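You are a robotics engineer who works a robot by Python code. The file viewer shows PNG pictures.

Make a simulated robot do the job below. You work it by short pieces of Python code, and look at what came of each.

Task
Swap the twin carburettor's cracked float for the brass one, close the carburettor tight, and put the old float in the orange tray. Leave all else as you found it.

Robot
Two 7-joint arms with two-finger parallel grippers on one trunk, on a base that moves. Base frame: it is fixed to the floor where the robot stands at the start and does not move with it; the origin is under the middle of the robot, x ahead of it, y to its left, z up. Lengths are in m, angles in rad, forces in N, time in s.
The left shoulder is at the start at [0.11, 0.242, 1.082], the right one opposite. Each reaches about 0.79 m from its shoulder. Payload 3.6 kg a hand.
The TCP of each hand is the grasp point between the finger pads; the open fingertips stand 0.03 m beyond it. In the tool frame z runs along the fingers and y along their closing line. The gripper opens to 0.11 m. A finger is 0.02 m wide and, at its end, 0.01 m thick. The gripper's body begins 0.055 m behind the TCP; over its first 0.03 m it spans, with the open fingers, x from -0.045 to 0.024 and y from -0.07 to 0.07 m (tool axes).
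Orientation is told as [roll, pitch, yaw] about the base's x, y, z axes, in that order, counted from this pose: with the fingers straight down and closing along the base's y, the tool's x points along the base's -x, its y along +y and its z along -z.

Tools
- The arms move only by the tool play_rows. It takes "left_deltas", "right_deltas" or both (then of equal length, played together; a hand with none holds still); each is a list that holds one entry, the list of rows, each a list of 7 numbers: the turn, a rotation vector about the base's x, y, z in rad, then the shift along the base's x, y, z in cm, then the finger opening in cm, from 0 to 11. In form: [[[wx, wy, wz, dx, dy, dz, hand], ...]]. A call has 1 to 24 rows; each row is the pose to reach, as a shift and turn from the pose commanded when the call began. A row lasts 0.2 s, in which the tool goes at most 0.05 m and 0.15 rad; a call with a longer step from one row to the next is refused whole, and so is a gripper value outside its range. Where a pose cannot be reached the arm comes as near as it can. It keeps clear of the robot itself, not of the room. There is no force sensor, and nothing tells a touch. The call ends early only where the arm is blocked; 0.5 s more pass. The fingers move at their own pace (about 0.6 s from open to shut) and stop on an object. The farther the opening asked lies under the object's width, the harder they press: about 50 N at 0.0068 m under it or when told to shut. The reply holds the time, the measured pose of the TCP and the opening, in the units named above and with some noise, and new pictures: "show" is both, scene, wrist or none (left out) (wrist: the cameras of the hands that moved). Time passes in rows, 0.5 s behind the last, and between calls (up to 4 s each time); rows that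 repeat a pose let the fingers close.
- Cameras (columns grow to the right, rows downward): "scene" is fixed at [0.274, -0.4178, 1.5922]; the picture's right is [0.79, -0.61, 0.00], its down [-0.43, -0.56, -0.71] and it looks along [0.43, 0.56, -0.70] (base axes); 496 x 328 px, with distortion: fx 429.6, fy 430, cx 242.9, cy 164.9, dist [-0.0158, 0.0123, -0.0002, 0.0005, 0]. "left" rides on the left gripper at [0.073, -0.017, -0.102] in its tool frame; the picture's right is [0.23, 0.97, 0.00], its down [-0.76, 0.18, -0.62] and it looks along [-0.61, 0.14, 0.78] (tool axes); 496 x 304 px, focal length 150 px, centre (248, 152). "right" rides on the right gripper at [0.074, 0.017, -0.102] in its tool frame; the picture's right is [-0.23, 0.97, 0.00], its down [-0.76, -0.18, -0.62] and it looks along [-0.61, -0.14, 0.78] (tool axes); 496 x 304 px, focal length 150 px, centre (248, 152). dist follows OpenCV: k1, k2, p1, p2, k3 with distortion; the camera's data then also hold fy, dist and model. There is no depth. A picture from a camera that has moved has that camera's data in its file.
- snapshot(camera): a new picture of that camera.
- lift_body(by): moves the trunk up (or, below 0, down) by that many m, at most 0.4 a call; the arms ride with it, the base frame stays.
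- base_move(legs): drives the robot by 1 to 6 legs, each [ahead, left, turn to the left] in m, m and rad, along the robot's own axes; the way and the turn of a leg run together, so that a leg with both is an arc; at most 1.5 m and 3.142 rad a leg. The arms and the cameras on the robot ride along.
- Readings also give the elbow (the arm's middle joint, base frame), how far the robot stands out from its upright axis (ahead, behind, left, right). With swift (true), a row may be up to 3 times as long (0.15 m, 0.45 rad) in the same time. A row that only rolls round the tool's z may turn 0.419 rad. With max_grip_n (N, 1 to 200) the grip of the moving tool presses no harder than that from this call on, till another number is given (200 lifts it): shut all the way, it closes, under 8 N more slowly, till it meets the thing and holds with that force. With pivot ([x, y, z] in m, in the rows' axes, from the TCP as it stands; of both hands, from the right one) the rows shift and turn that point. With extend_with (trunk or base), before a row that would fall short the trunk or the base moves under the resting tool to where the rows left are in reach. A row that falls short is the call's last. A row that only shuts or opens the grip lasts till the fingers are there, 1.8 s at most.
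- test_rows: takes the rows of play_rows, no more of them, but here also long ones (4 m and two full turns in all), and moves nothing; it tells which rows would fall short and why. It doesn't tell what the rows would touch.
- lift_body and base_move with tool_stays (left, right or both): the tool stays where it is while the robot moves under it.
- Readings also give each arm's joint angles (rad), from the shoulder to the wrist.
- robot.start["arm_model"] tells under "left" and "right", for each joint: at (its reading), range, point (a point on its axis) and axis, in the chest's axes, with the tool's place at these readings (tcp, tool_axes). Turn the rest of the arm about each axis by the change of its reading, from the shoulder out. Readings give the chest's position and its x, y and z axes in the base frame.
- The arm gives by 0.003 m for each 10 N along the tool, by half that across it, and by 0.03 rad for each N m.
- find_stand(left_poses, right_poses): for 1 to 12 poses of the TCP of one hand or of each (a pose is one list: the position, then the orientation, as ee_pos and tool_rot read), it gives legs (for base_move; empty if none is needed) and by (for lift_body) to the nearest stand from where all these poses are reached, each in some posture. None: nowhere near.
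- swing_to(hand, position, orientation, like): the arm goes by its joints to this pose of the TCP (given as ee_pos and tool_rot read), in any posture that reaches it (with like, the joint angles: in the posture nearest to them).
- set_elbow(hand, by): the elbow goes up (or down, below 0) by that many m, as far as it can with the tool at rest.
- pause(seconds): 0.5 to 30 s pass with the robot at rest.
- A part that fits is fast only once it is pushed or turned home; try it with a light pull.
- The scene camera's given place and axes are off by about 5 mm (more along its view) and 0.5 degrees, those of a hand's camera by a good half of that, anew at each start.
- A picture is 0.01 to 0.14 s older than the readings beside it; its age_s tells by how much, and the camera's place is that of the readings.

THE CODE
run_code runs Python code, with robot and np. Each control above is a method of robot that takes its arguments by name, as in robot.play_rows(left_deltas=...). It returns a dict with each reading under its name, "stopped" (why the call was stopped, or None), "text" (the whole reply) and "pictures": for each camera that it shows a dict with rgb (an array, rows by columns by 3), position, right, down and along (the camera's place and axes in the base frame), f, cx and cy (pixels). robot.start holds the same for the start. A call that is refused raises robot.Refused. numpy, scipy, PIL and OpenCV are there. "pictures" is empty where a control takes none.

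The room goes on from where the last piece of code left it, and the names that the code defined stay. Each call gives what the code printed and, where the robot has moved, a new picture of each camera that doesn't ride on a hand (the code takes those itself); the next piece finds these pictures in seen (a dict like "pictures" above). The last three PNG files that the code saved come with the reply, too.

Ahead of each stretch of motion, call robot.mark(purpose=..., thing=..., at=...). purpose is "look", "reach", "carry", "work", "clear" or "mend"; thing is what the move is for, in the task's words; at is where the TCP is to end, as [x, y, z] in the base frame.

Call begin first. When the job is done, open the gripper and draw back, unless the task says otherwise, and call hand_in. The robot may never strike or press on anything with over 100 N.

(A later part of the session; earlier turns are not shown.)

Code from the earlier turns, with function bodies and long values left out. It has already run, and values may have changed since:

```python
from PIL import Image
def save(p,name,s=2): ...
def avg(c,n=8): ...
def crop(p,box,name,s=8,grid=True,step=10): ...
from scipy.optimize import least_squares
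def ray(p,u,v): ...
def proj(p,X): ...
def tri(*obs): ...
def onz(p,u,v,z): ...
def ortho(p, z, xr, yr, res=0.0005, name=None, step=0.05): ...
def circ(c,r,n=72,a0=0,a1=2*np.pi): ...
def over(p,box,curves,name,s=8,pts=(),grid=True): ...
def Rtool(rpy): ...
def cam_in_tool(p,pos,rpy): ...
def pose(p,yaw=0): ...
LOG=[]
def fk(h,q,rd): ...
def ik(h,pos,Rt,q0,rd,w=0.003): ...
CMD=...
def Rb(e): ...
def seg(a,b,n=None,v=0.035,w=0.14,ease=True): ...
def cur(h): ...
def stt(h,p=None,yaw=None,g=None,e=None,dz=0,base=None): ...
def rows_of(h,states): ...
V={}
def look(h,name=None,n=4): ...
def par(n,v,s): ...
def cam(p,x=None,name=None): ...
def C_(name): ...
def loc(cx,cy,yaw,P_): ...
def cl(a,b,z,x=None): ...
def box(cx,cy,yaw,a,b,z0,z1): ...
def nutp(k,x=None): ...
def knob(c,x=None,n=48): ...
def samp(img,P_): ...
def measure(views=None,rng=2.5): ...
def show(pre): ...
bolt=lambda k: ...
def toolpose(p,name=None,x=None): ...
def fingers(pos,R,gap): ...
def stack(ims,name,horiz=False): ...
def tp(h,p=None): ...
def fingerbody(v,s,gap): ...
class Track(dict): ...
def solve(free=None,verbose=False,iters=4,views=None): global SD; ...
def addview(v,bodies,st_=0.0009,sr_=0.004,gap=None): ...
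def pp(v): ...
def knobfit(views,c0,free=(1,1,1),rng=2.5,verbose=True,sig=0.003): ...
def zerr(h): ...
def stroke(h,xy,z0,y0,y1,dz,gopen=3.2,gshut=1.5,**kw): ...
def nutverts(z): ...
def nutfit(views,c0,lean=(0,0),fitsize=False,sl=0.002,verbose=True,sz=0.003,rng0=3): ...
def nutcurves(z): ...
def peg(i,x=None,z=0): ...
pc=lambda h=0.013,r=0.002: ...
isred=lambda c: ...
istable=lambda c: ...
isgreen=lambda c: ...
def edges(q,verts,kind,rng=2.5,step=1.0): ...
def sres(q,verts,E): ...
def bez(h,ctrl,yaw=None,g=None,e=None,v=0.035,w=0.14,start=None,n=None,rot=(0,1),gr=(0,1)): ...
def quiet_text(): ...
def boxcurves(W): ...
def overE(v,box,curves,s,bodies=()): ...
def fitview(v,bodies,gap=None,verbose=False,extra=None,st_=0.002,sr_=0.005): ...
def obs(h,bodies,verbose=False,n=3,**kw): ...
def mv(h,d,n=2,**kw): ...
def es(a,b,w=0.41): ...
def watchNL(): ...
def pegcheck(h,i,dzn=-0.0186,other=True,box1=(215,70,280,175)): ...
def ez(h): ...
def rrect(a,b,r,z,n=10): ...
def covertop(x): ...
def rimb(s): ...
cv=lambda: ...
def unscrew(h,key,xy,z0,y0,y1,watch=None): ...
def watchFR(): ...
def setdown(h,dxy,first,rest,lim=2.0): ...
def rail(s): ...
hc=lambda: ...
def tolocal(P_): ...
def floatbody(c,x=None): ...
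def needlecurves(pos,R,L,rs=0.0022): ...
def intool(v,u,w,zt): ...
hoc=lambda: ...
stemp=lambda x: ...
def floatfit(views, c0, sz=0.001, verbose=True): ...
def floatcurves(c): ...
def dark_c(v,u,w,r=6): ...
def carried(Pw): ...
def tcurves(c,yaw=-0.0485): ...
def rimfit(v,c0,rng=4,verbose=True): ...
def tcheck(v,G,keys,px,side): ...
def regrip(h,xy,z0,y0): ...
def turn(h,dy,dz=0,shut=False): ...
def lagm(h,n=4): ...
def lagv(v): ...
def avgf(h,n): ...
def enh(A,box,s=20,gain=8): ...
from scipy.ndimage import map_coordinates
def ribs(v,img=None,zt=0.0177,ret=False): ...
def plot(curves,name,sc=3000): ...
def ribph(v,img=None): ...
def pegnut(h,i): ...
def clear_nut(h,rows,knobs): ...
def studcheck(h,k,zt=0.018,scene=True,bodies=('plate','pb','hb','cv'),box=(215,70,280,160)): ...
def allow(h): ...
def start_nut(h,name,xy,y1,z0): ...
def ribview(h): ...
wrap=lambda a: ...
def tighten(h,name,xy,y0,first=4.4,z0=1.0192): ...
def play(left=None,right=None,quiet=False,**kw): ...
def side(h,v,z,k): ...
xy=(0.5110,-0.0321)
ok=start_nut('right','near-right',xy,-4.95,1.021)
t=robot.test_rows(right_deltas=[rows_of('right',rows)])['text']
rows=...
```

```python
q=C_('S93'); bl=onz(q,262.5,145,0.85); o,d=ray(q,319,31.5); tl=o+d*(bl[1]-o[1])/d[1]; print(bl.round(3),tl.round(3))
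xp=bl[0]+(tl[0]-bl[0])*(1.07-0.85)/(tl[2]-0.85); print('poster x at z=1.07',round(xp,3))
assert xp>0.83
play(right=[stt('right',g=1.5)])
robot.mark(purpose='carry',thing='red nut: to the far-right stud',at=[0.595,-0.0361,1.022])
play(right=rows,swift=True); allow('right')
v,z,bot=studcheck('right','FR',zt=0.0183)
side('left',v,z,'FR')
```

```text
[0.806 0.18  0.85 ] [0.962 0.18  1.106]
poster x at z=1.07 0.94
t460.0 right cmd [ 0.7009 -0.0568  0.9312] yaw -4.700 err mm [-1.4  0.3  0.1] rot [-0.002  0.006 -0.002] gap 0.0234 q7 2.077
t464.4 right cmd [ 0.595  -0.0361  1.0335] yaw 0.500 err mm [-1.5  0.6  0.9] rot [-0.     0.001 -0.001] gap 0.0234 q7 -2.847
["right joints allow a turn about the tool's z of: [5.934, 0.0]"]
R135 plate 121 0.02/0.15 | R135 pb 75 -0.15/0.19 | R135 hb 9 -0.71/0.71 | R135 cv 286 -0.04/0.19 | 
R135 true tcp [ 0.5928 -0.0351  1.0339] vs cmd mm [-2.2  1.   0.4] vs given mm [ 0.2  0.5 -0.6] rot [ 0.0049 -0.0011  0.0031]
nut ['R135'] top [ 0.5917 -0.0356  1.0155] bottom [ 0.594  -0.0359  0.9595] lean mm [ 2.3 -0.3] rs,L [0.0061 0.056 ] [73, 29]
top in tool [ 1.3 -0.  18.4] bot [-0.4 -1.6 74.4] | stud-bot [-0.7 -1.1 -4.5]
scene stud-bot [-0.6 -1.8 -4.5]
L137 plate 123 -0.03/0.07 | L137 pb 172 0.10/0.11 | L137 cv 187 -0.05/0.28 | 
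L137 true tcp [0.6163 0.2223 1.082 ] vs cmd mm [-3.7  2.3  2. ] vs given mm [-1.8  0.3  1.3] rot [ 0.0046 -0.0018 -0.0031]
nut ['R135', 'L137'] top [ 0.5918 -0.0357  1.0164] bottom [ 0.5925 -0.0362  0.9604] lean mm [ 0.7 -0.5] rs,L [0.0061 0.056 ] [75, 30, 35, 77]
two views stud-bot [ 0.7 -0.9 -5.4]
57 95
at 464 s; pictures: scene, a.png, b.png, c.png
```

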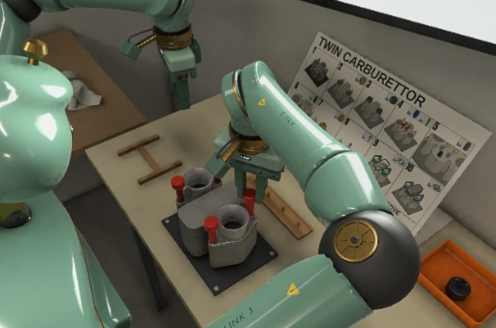

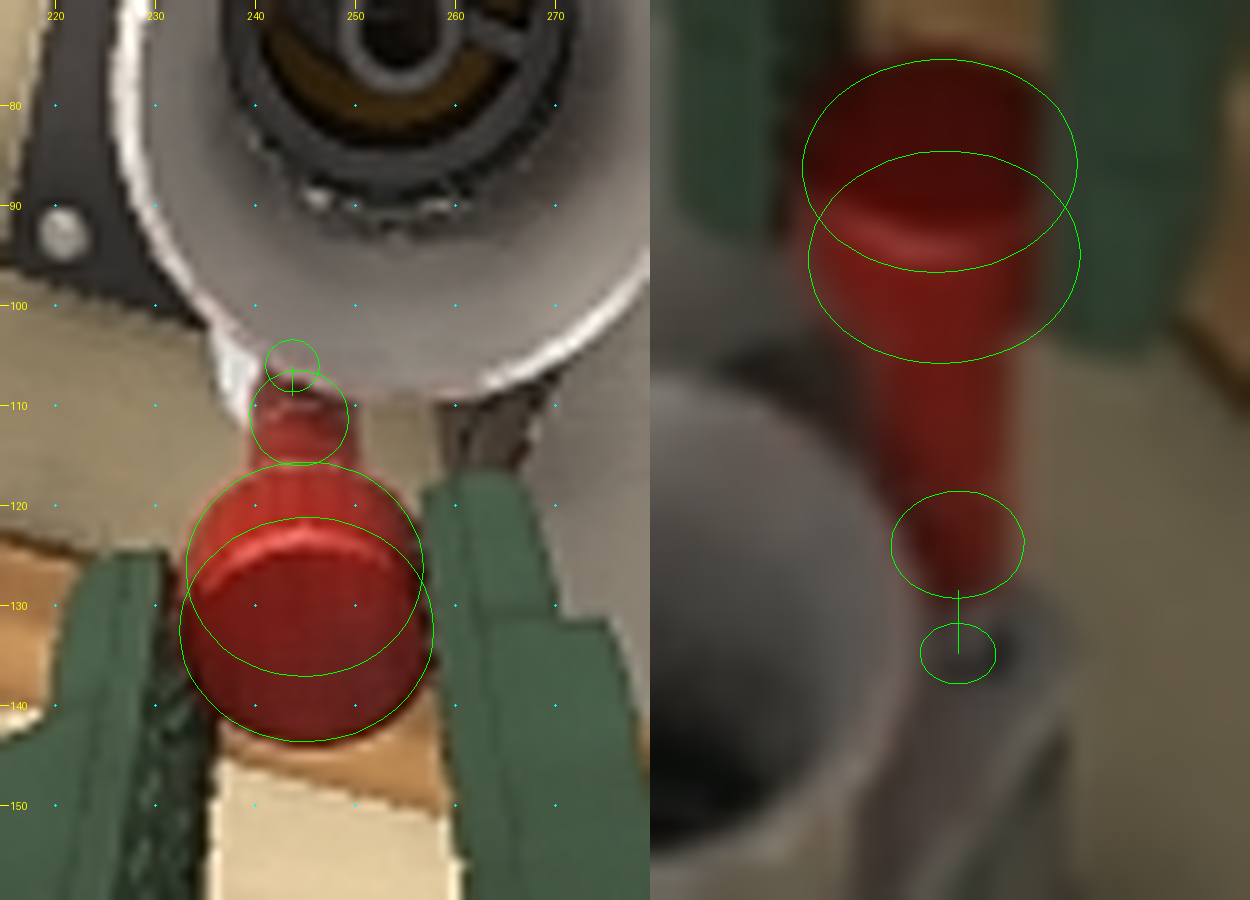

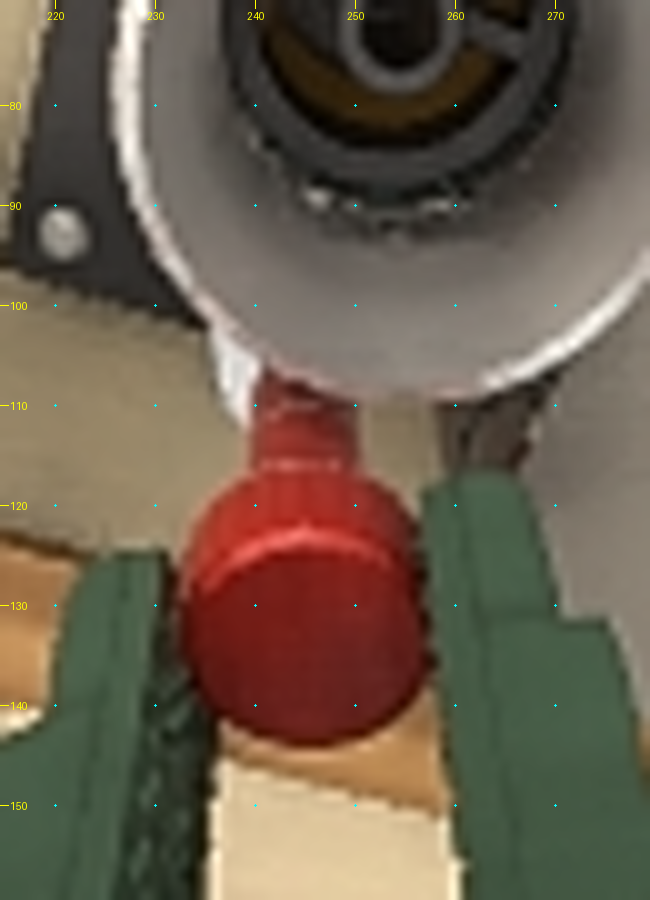

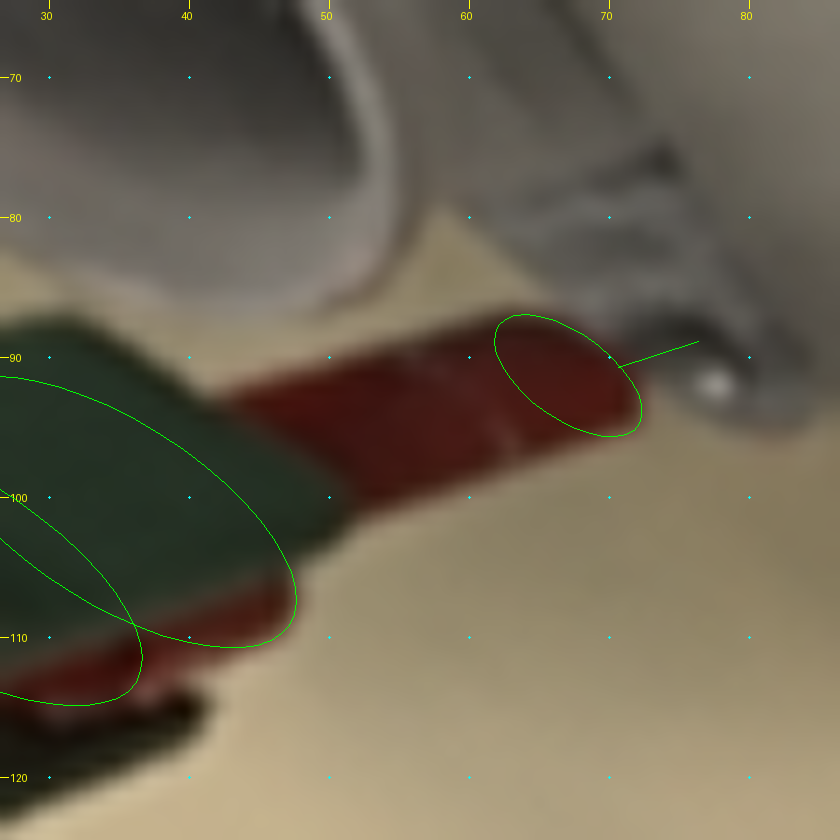

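```python
e0=ez('right')
a=stt('right',CMD['right']['p']+[0.0006,-0.001,0],yaw=0.46); b=stt('right',dz=-0.0115,yaw=0.42,base=a)
play(right=[a]+seg(a,b,n=3)); print('ez',round(e0,1),round(ez('right'),1))
v,z,bot=studcheck('right','FR',zt=0.018)
side('left',v,z,'FR')
```

```text
t465.7 right cmd [ 0.5956 -0.0371  1.022 ] yaw 0.420 err mm [-0.9  0.2  1.9] rot [0.002 0.008 0.005] gap 0.0234 q7 -2.761
ez 1.0 2.2
R138 plate 115 -0.04/0.18 | R138 pb 68 -0.08/0.20 | R138 hb 56 -0.26/0.40 | R138 cv 282 -0.10/0.31 | 
R138 true tcp [ 0.5949 -0.0368  1.0225] vs cmd mm [-0.7  0.3  0.5] vs given mm [ 0.7  1.4 -2.1] rot [0.0049 0.0041 0.0093]
nut ['R138'] top [ 0.5931 -0.0374  1.0044] bottom [ 0.5971 -0.0372  0.9484] lean mm [4.1 0.2] rs,L [0.0061 0.056 ] [78, 12]
top in tool [ 1.9  0.1 18.1] bot [-2.  -1.8 74.1] | stud-bot [-3.9  0.2  6.6]
scene stud-bot [-1.7 -0.3  6.6]
L140 plate 125 -0.01/0.07 | L140 pb 172 0.08/0.11 | L140 cv 197 -0.05/0.27 | 
L140 true tcp [0.6163 0.2222 1.082 ] vs cmd mm [-3.7  2.2  2. ] vs given mm [-1.7  0.3  1.3] rot [ 0.0047 -0.0015 -0.0029]
nut ['R138', 'L140'] top [ 0.5943 -0.0373  1.0043] bottom [ 0.5937 -0.0378  0.9483] lean mm [-0.6 -0.5] rs,L [0.0061 0.056 ] [80, 10, 10, 68]
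two views stud-bot [-0.5  0.7  6.7]
57 95
at 466 s; pictures: scene, a.png, b.png, c.png
```

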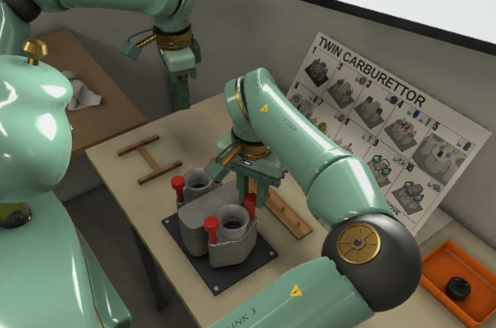

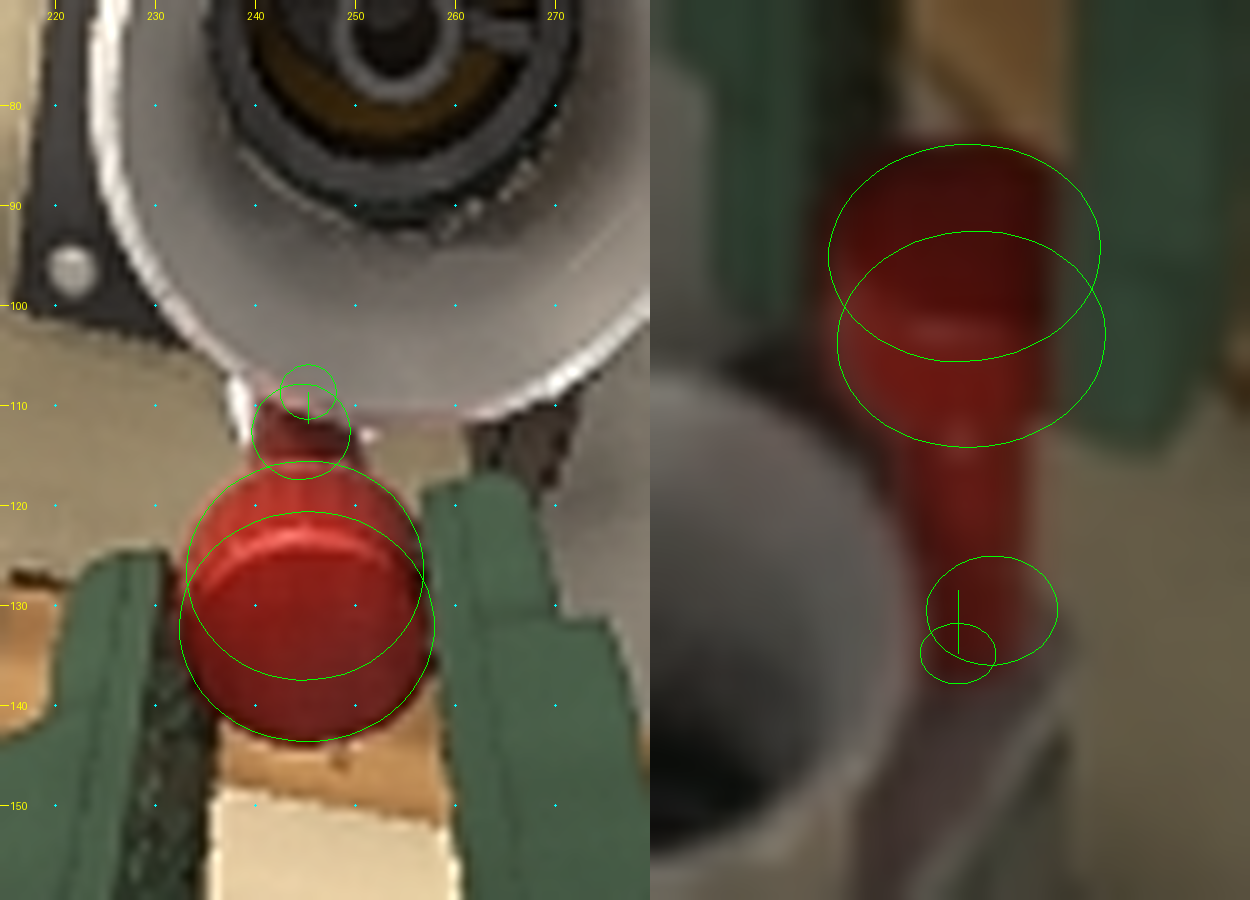

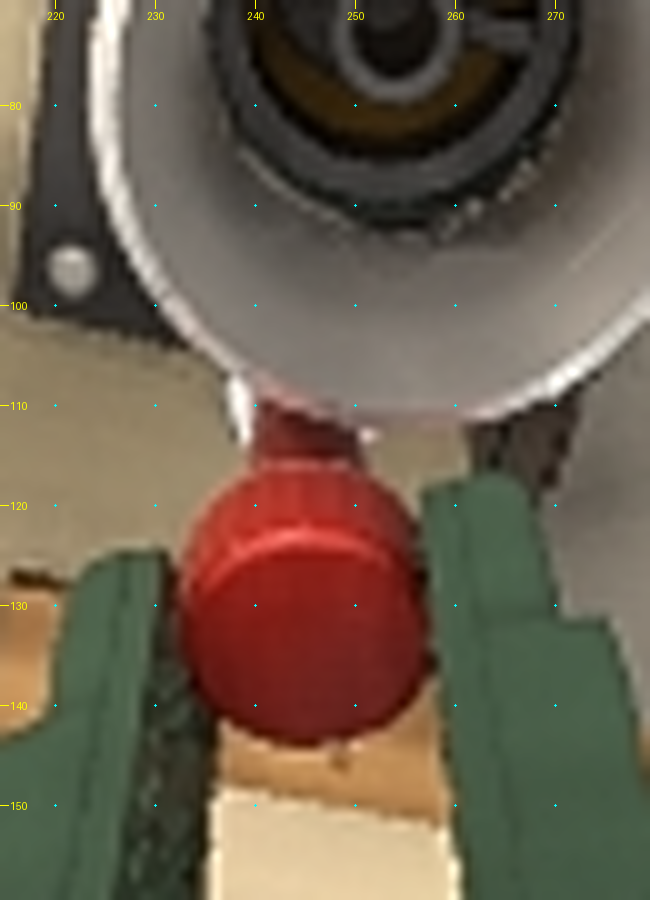

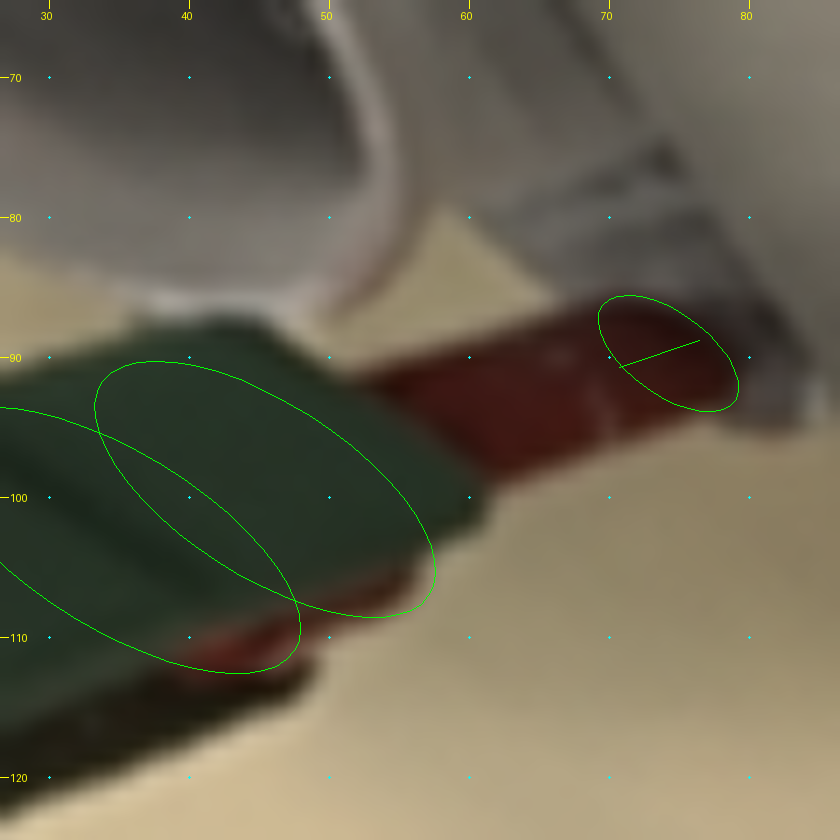

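```python
allow('right')
xy=(0.5947,-0.0367)
ok=start_nut('right','far-right',xy,-5.18,1.0213); print('caught',ok)
if ok:
    for i in range(3):
        e=stroke('right',xy,1.0215-0.001*i,0.42,-5.18,-0.001)
    d=tighten('right','far-right',xy,0.42,first=5.0,z0=1.019)
```

```text
["right joints allow a turn about the tool's z of: [6.283, -0.175]"]
t469.3 right cmd [ 0.5947 -0.0367  1.0203] yaw -5.180 err mm [-1.1 -0.3  2.2] rot [-0.002  0.002  0.004] gap 0.0234 q7 2.773
["right joints allow a turn about the tool's z of: [0.698, -5.76]"]
t470.0 right cmd [ 0.5947 -0.0367  1.0258] yaw -5.180 err mm [-1.  -0.4 -3.3] rot [-0.     0.004  0.004] gap 0.0234 q7 2.775
ez 3.2 -2.3
caught True
t477.8 right cmd [ 0.5947 -0.0367  1.0205] yaw -5.180 err mm [-1.3 -0.8 -0.2] rot [0.    0.001 0.002] gap 0.0237 q7 2.78
cam err [-3.  -0.6  1.8]
t485.6 right cmd [ 0.5947 -0.0367  1.0195] yaw -5.180 err mm [-2.  -0.9  0.1] rot [-0.002  0.005  0.001] gap 0.0231 q7 2.787
cam err [-2.  -1.4  1. ]
t493.6 right cmd [ 0.5947 -0.0367  1.0185] yaw -5.180 err mm [-1.6  0.4  0.3] rot [-0.001  0.003 -0.002] gap 0.0234 q7 2.8
cam err [-2.1  0.7  0.8]
t501.0 right cmd [ 0.5947 -0.0367  1.0184] yaw -4.580 err mm [-2.6 -1.3  1.2] rot [-0.003  0.005  0.01 ] gap 0.0235 q7 2.21
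R141 true tcp [ 0.5926 -0.0381  1.0189] vs cmd mm [-2.1 -1.4  0.5] vs given mm [ 1.  -1.6 -1.1] rot [-0.0006  0.0005  0.0099]
   rib phase 1.15 amp 398
t501.7 right cmd [ 0.5947 -0.0367  1.0184] yaw -4.973 err mm [-2.4 -0.2 -0.8] rot [-0.003  0.004  0.013] gap 0.0234 q7 2.588
R142 true tcp [ 0.5926 -0.0373  1.0191] vs cmd mm [-2.1 -0.6  0.7] vs given mm [-0.1 -1.  -1.3] rot [-0.002  -0.0014  0.0149]
   rib phase 2.72 amp 292
phase change 1.57 (0: turns with the fingers, +-3.1: stands)
at 502 s; pictures: scene, a.png
```

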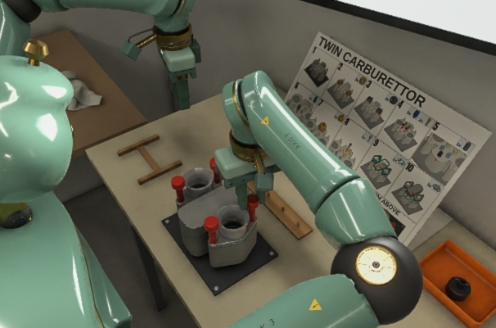

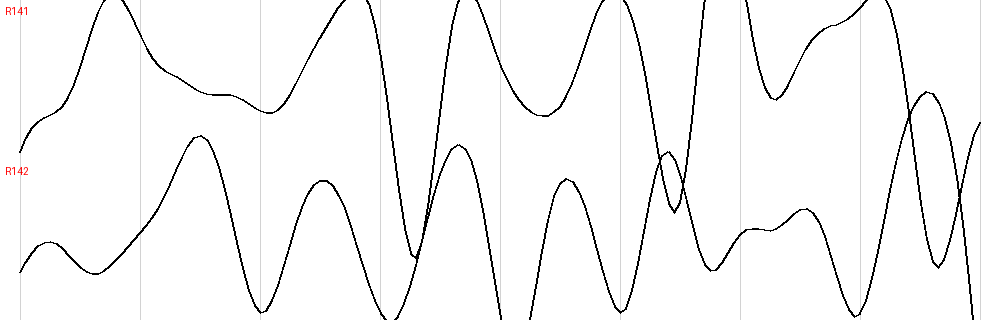

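```python
v0,p0='R142',ribph('R142')[0]
turn('right',-0.131); v1,p1=ribview('right'); print('phase change %.2f'%wrap(p1-p0))
plot([(w,)+ribs(w) for w in('R141',v0,v1)],'a.png',1200)
stack([crop(V[w],(228,105,264,150),None,16,grid=False) for w in('R141',v0,v1)],'b.png',True)
```

```text
t502.5 right cmd [ 0.5947 -0.0367  1.0184] yaw -5.104 err mm [-2.4 -0.5 -0.8] rot [-0.002  0.003  0.008] gap 0.0233 q7 2.721
R143 true tcp [ 0.5926 -0.0374  1.0189] vs cmd mm [-2.1 -0.7  0.5] vs given mm [ 0.4 -0.8 -0.7] rot [-0.0016 -0.0012  0.0068]
   rib phase 0.35 amp 444
phase change -2.37
at 502 s; pictures: scene, a.png, b.png
```

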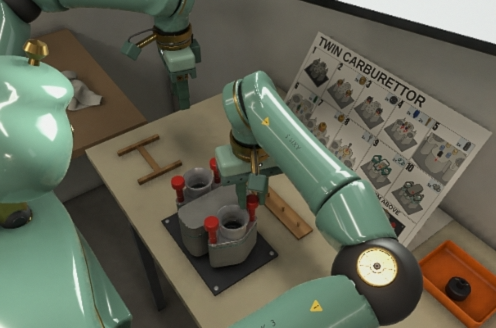

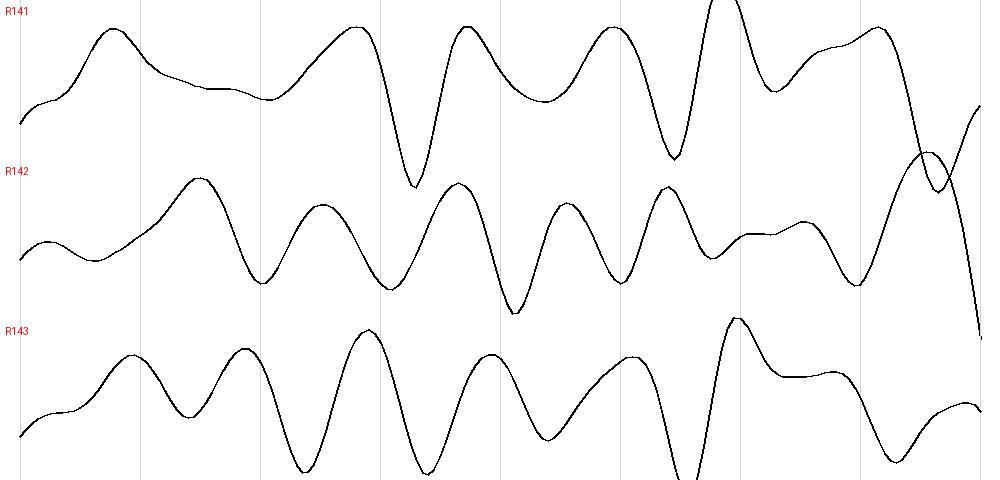

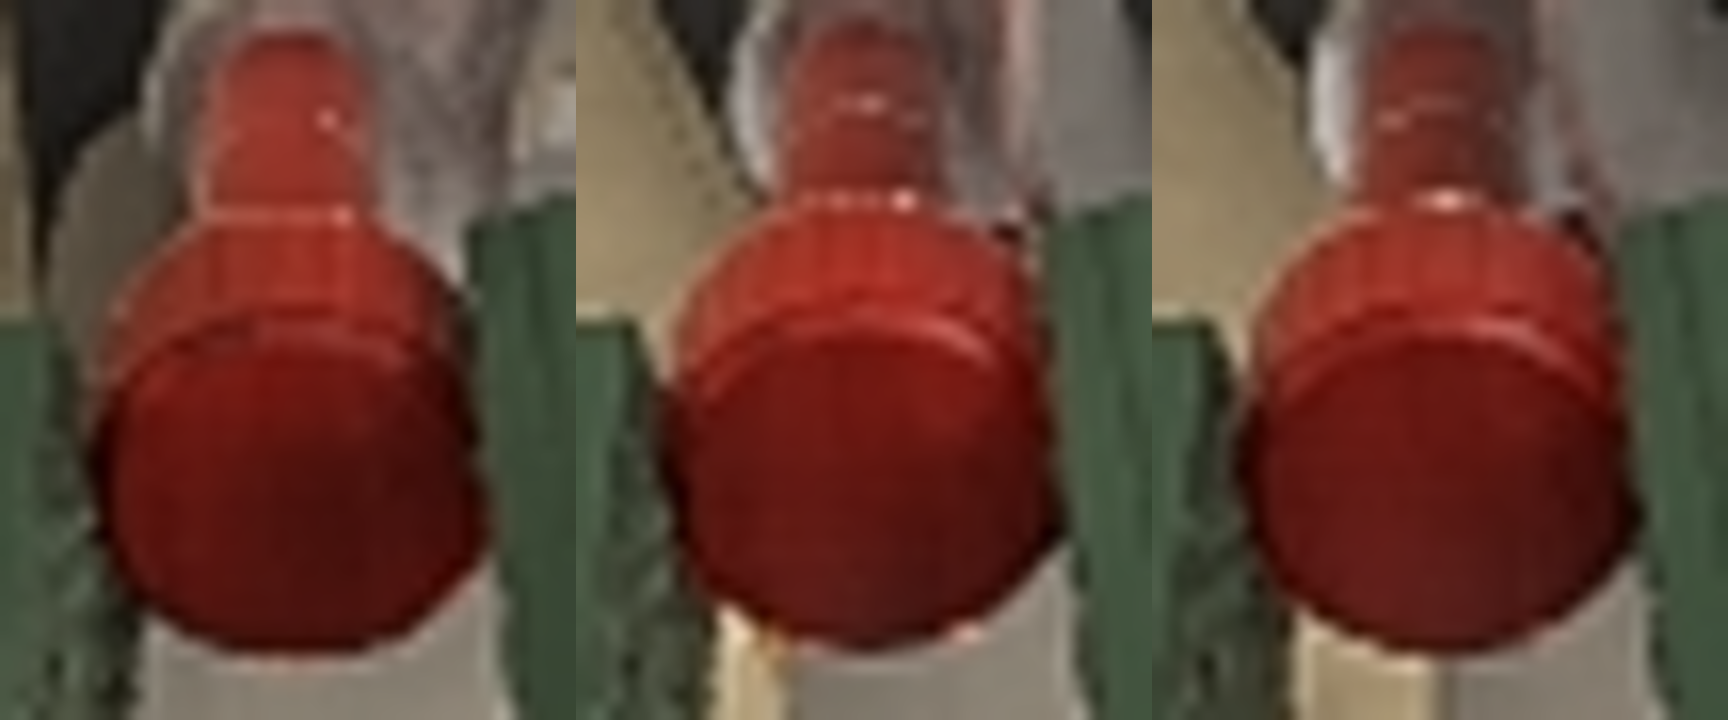

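```python
c=CMD['right']['p']
rows=bez('right',[[c[0],c[1],1.11],[0.60,-0.08,1.09],[0.64,-0.22,1.08]],yaw=-4.7,g=6.0,v=0.036,rot=(0.2,1),gr=(0.35,1),start=stt('right',g=3.6))
t=robot.test_rows(right_deltas=[rows_of('right',rows)])['text']; print(t[:300]); assert 'every row is in reach' in t
for r in rows: print(r[0].round(3),round(r[1][2],2),round(r[2],1))
robot.mark(purpose='clear',thing='far-right red nut',at=[0.64,-0.22,1.08])
play(right=[stt('right',g=3.6)]); play(right=rows)
look('scene','Sf',16); look('left','Lf',6); look('right','Rf',6)
for k in('S0','S1','S3','S7'): print(k,np.round(V[k]['position'],4))
print(np.round(V['Sf']['position'],4))
u,w=proj(C_('Sf'),cl(0,0,0.95)).astype(int); box=(u-55,w-55,u+65,w+75)
cs=cv()+[circ(np.r_[nutp(k)[:2],1.0017],0.012) for k in('NL','FL','NR','FR')]
stack([over(C_('Sf'),box,cs,None,8,grid=False),crop(V['Sf'],box,None,8,grid=False)],'a.png',True)
stack([Image.fromarray(V[k]['rgb']) for k in('S0','S1','S3','Sf')],'b.png')
stack([Image.fromarray(V[k]['rgb']).resize((992,608),Image.LANCZOS) for k in('Lf','Rf')],'c.png')
```

```text
every row is in reach
[ 0.595 -0.037  1.038] -5.1 3.6
[ 0.595 -0.042  1.06 ] -5.1 3.6
[ 0.599 -0.058  1.081] -5.06 3.6
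[ 0.605 -0.089  1.089] -4.99 3.9
[ 0.613 -0.122  1.088] -4.92 4.4
[ 0.622 -0.153  1.086] -4.85 4.9
[ 0.629 -0.18   1.083] -4.79 5.4
[ 0.635 -0.202  1.081] -4.74 5.7
[ 0.64 -0.22  1.08] -4.7 6.0
t503.1 right cmd [ 0.5947 -0.0367  1.0184] yaw -5.104 err mm [-1.1 -0.6  1. ] rot [-0.004  0.003  0.006] gap 0.0363 q7 2.724
t505.5 right cmd [ 0.64 -0.22  1.08] yaw -4.700 err mm [-1.2  0.2  1.1] rot [ 0.003  0.002 -0.001] gap 0.06 q7 1.751
S0 [ 0.274  -0.4178  1.5922]
S1 [ 0.274  -0.4178  1.5922]
S3 [ 0.274  -0.4178  1.5922]
S7 [ 0.274  -0.4178  1.5922]
[ 0.274  -0.4178  1.5922]
at 505 s; pictures: scene, a.png, b.png, c.png
```

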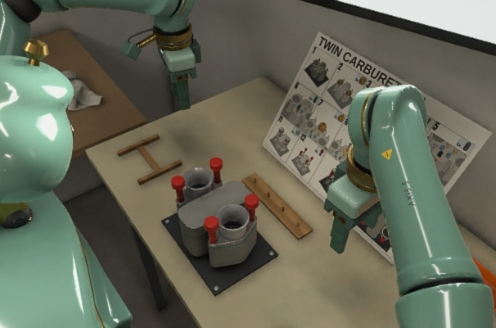

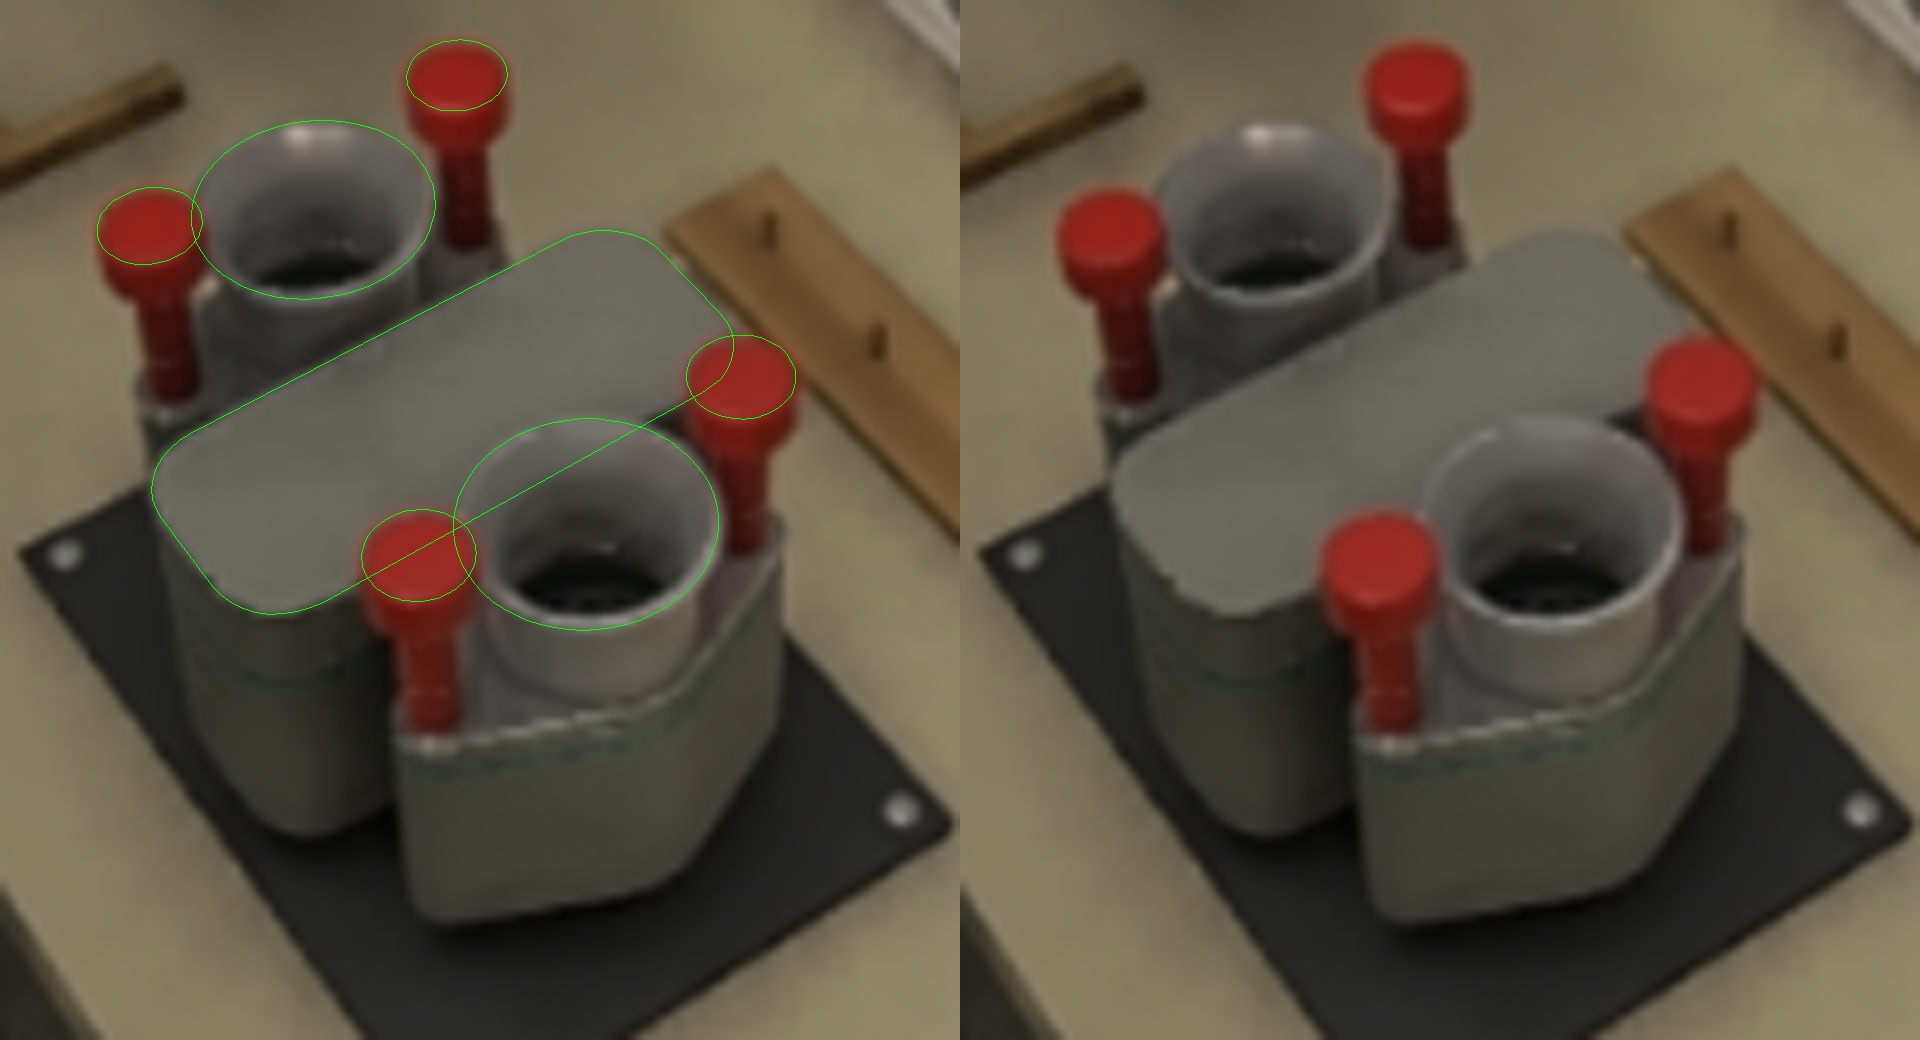

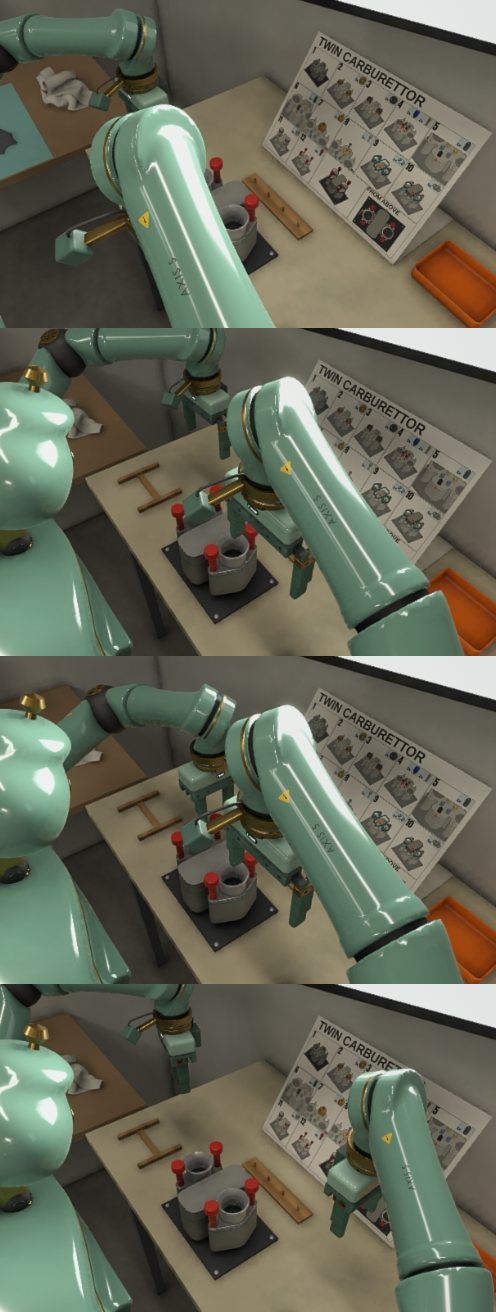

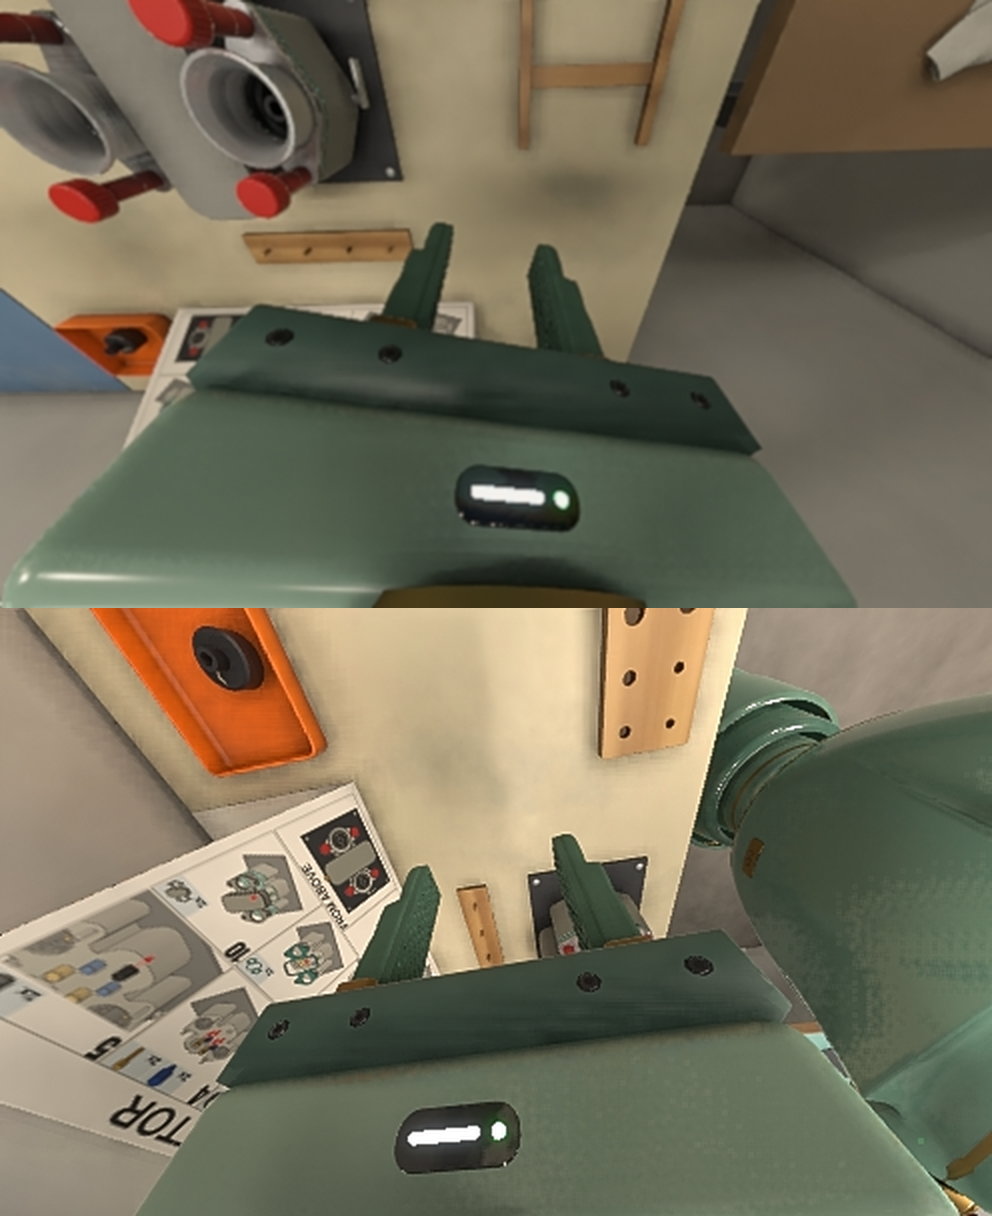

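```python
def shift(a,b,k,r=8):
    # sub-pixel shift of the knob between two scene pictures, on the redness map
    u,w=proj(C_('Sf'),np.r_[nutp(k)[:2],0.995]); u=int(round(u)); w=int(round(w))
    def red(v):
        A=V[v]['rgb'].astype(float)[w-r-3:w+r+3,u-r-1:u+r+2]; return np.clip((A[...,0]-A[...,1])/(A.sum(2)+20)-0.08,0,0.2)
    A,B=red(a),red(b); yy,xx=np.mgrid[:A.shape[0],:A.shape[1]]
    f=lambda s:(map_coordinates(B,[yy+s[1],xx+s[0]],order=3,mode='nearest')-A).ravel()
    s=least_squares(f,[0.01,0.01],loss='soft_l1',f_scale=0.02).x
    dv=proj(C_('Sf'),np.r_[nutp(k)[:2],0.996])-proj(C_('Sf'),np.r_[nutp(k)[:2],0.995]); return round(float(s@dv/(dv@dv)),2)
for k,vs in dict(FL=['S0'],NL=['S1','S3'],NR=['S1','S3','S7'],FR=['S0']).items():
    for a in vs:
        c0=knobfit([a],np.r_[nutp(k)[:2],1.0017],(0,0,1),rng=3,verbose=False); c1=knobfit(['Sf'],np.r_[nutp(k)[:2],1.0017],(0,0,1),rng=3,verbose=False)
        print(k,a,'then %.4f now %.4f'%(c0[2],c1[2]),'image shift up, mm',shift(a,'Sf',k))
fitview('Lf',['plate','pb','cv'],verbose=True)
for k in('FL','FR','NL'): knobfit(['Lf'],np.r_[nutp(k)[:2],1.0017],(0,0,1),rng=3)
print(LOG[-1]['text'])
```

```text
FL S0 then 1.0018 now 1.0017 image shift up, mm 0.4
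NL S1 then 1.0020 now 1.0020 image shift up, mm -0.0
NL S3 then 1.0020 now 1.0020 image shift up, mm -0.05
NR S1 then 1.0015 now 1.0015 image shift up, mm -0.02
NR S3 then 1.0016 now 1.0015 image shift up, mm -0.09
NR S7 then 1.0015 now 1.0015 image shift up, mm -0.06
FR S0 then 1.0017 now 1.0017 image shift up, mm 0.11
Traceback (most recent call last):
  File "code138", line 14, in <module>
    fitview('Lf',['plate','pb','cv'],verbose=True)
    ~~~~~~~^^^^^^^^^^^^^^^^^^^^^^^^^^^^^^^^^^^^^^^
  File "code32", line 5, in fitview
    measure([v],rng=rg); solve(lambda n:n.startswith(v+'.') or (extra is not None and extra(n)),verbose=verbose and it==3,views=[v],iters=3)
    ~~~~~~~^^^^^^^^^^^^
  File "code14", line 78, in measure
    E=edges(q,BODY[b][0](X),BODY[b][1],rng)
              ~~~~~~~~~~^^^
  File "code14", line 35, in <lambda>
    BODY={'plate':(lambda x:box(x['cx'],x['cy'],x['yaw'],x['pl_a'],x['pl_b'],x['zt'],x['zt']+x['pl_h']),'dark'),
                            ~~~^^^^^^^^^^^^^^^^^^^^^^^^^^^^^^^^^^^^^^^^^^^^^^^^^^^^^^^^^^^^^^^^^^^^^^^^
TypeError: 'tuple' object is not callable
at 505 s; pictures: none, as the robot has not moved
```

```python
u,w=proj(C_('Sf'),np.r_[nutp('FL')[:2],0.985]).astype(int); bx=(u-14,w-16,u+14,w+18)
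stack([over(C_(k),bx,[circ(np.r_[nutp('FL')[:2],1.0017],0.012),circ(np.r_[nutp('FL')[:2],0.9871],0.012)],None,24,grid=False) for k in('S0','Sf')],'a.png',True)
for k in('S0','Sf'):
    A=V[k]['rgb'].astype(float); uu,ww=proj(C_('Sf'),np.r_[nutp('FL')[:2],1.0017]); uu=int(round(uu)); ww=int(round(ww))
    P=A[ww-9:ww+1,uu-1:uu+3]; g=(P[...,1]/P.sum(2)).mean(1); g=(g-g[-2:].mean())/(g[:2].mean()-g[-2:].mean()); print(k,'top edge row',round(ww-9-0.5+g.sum(),3))
print(LOG[-1]['text'])
```

```text
S0 top edge row 157.238
Sf top edge row 157.175
clock: 505.5
left_ee_pos: [0.6189, 0.2218, 1.0817]
left_tool_rot: [0.003, 0.005, -0.302]
left_finger_gap: 0.0403
left_joint angles: [2.625, 0.745, -2.014, 1.787, 2.78, -1.95, 1.25]
left_elbow: [0.4239, 0.4325, 1.2467]
right_ee_pos: [0.6388, -0.2198, 1.0811]
right_tool_rot: [0.002, -0.003, 1.582]
right_finger_gap: 0.06
right_joint angles: [2.382, 0.757, -1.716, 1.702, -1.904, 2.183, 1.751]
right_elbow: [0.4548, -0.4324, 1.208]
right joints allow a turn about the tool's z of: [1.571, -4.712]
trunk travel left (down, up): [-0.2, 0.563]
robot x, y, heading: [0.133, 0.0016, -0.002]
stands out: [0.563, 0.276, 0.509, 0.504]
chest position: [0.2236, -0.0, 1.0846]
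chest axes: [[0.9672, 0.0, -0.2539], [0.0, 1.0, -0.0002], [0.2539, 0.0002, 0.9672]]
at 505 s; pictures: a.png
```

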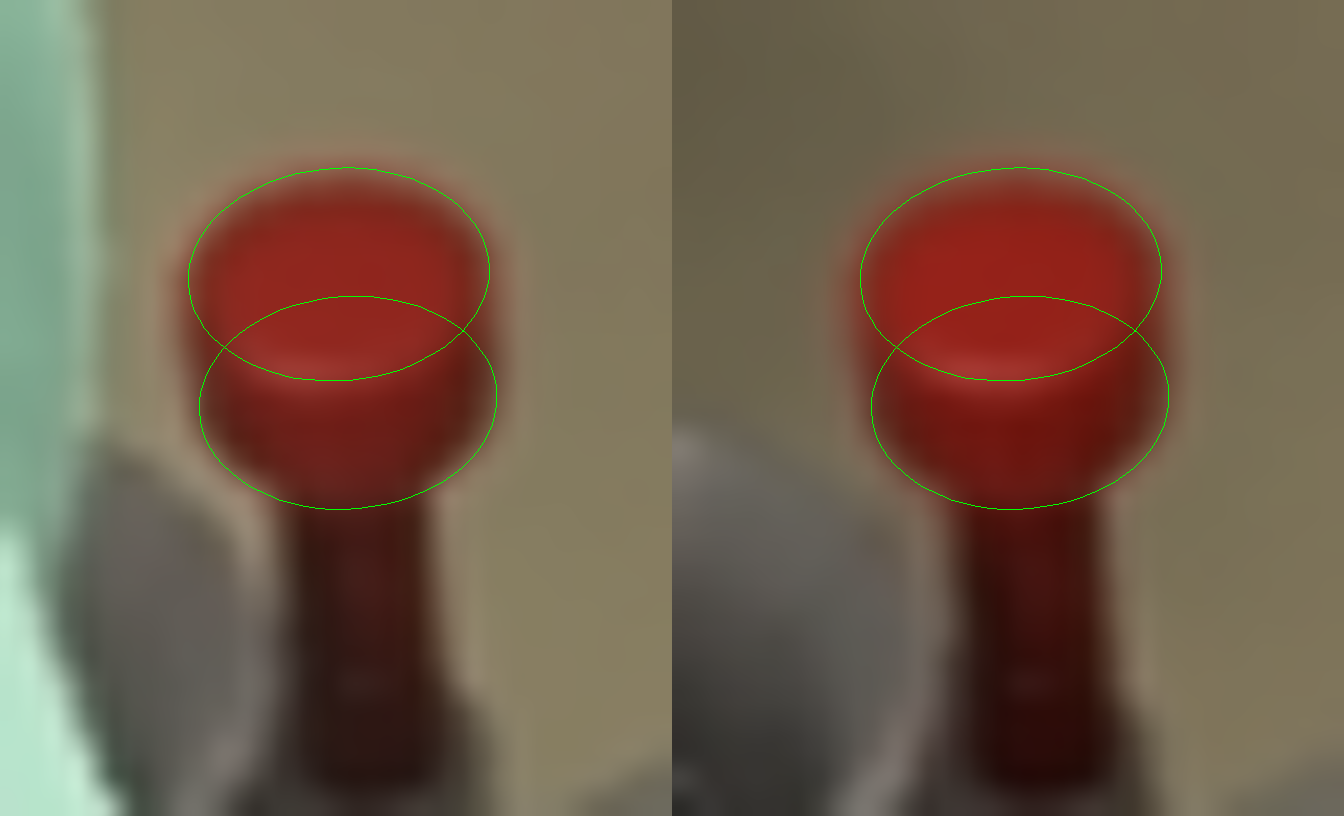

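Request:
hand_in()

```text
Handed in.
```

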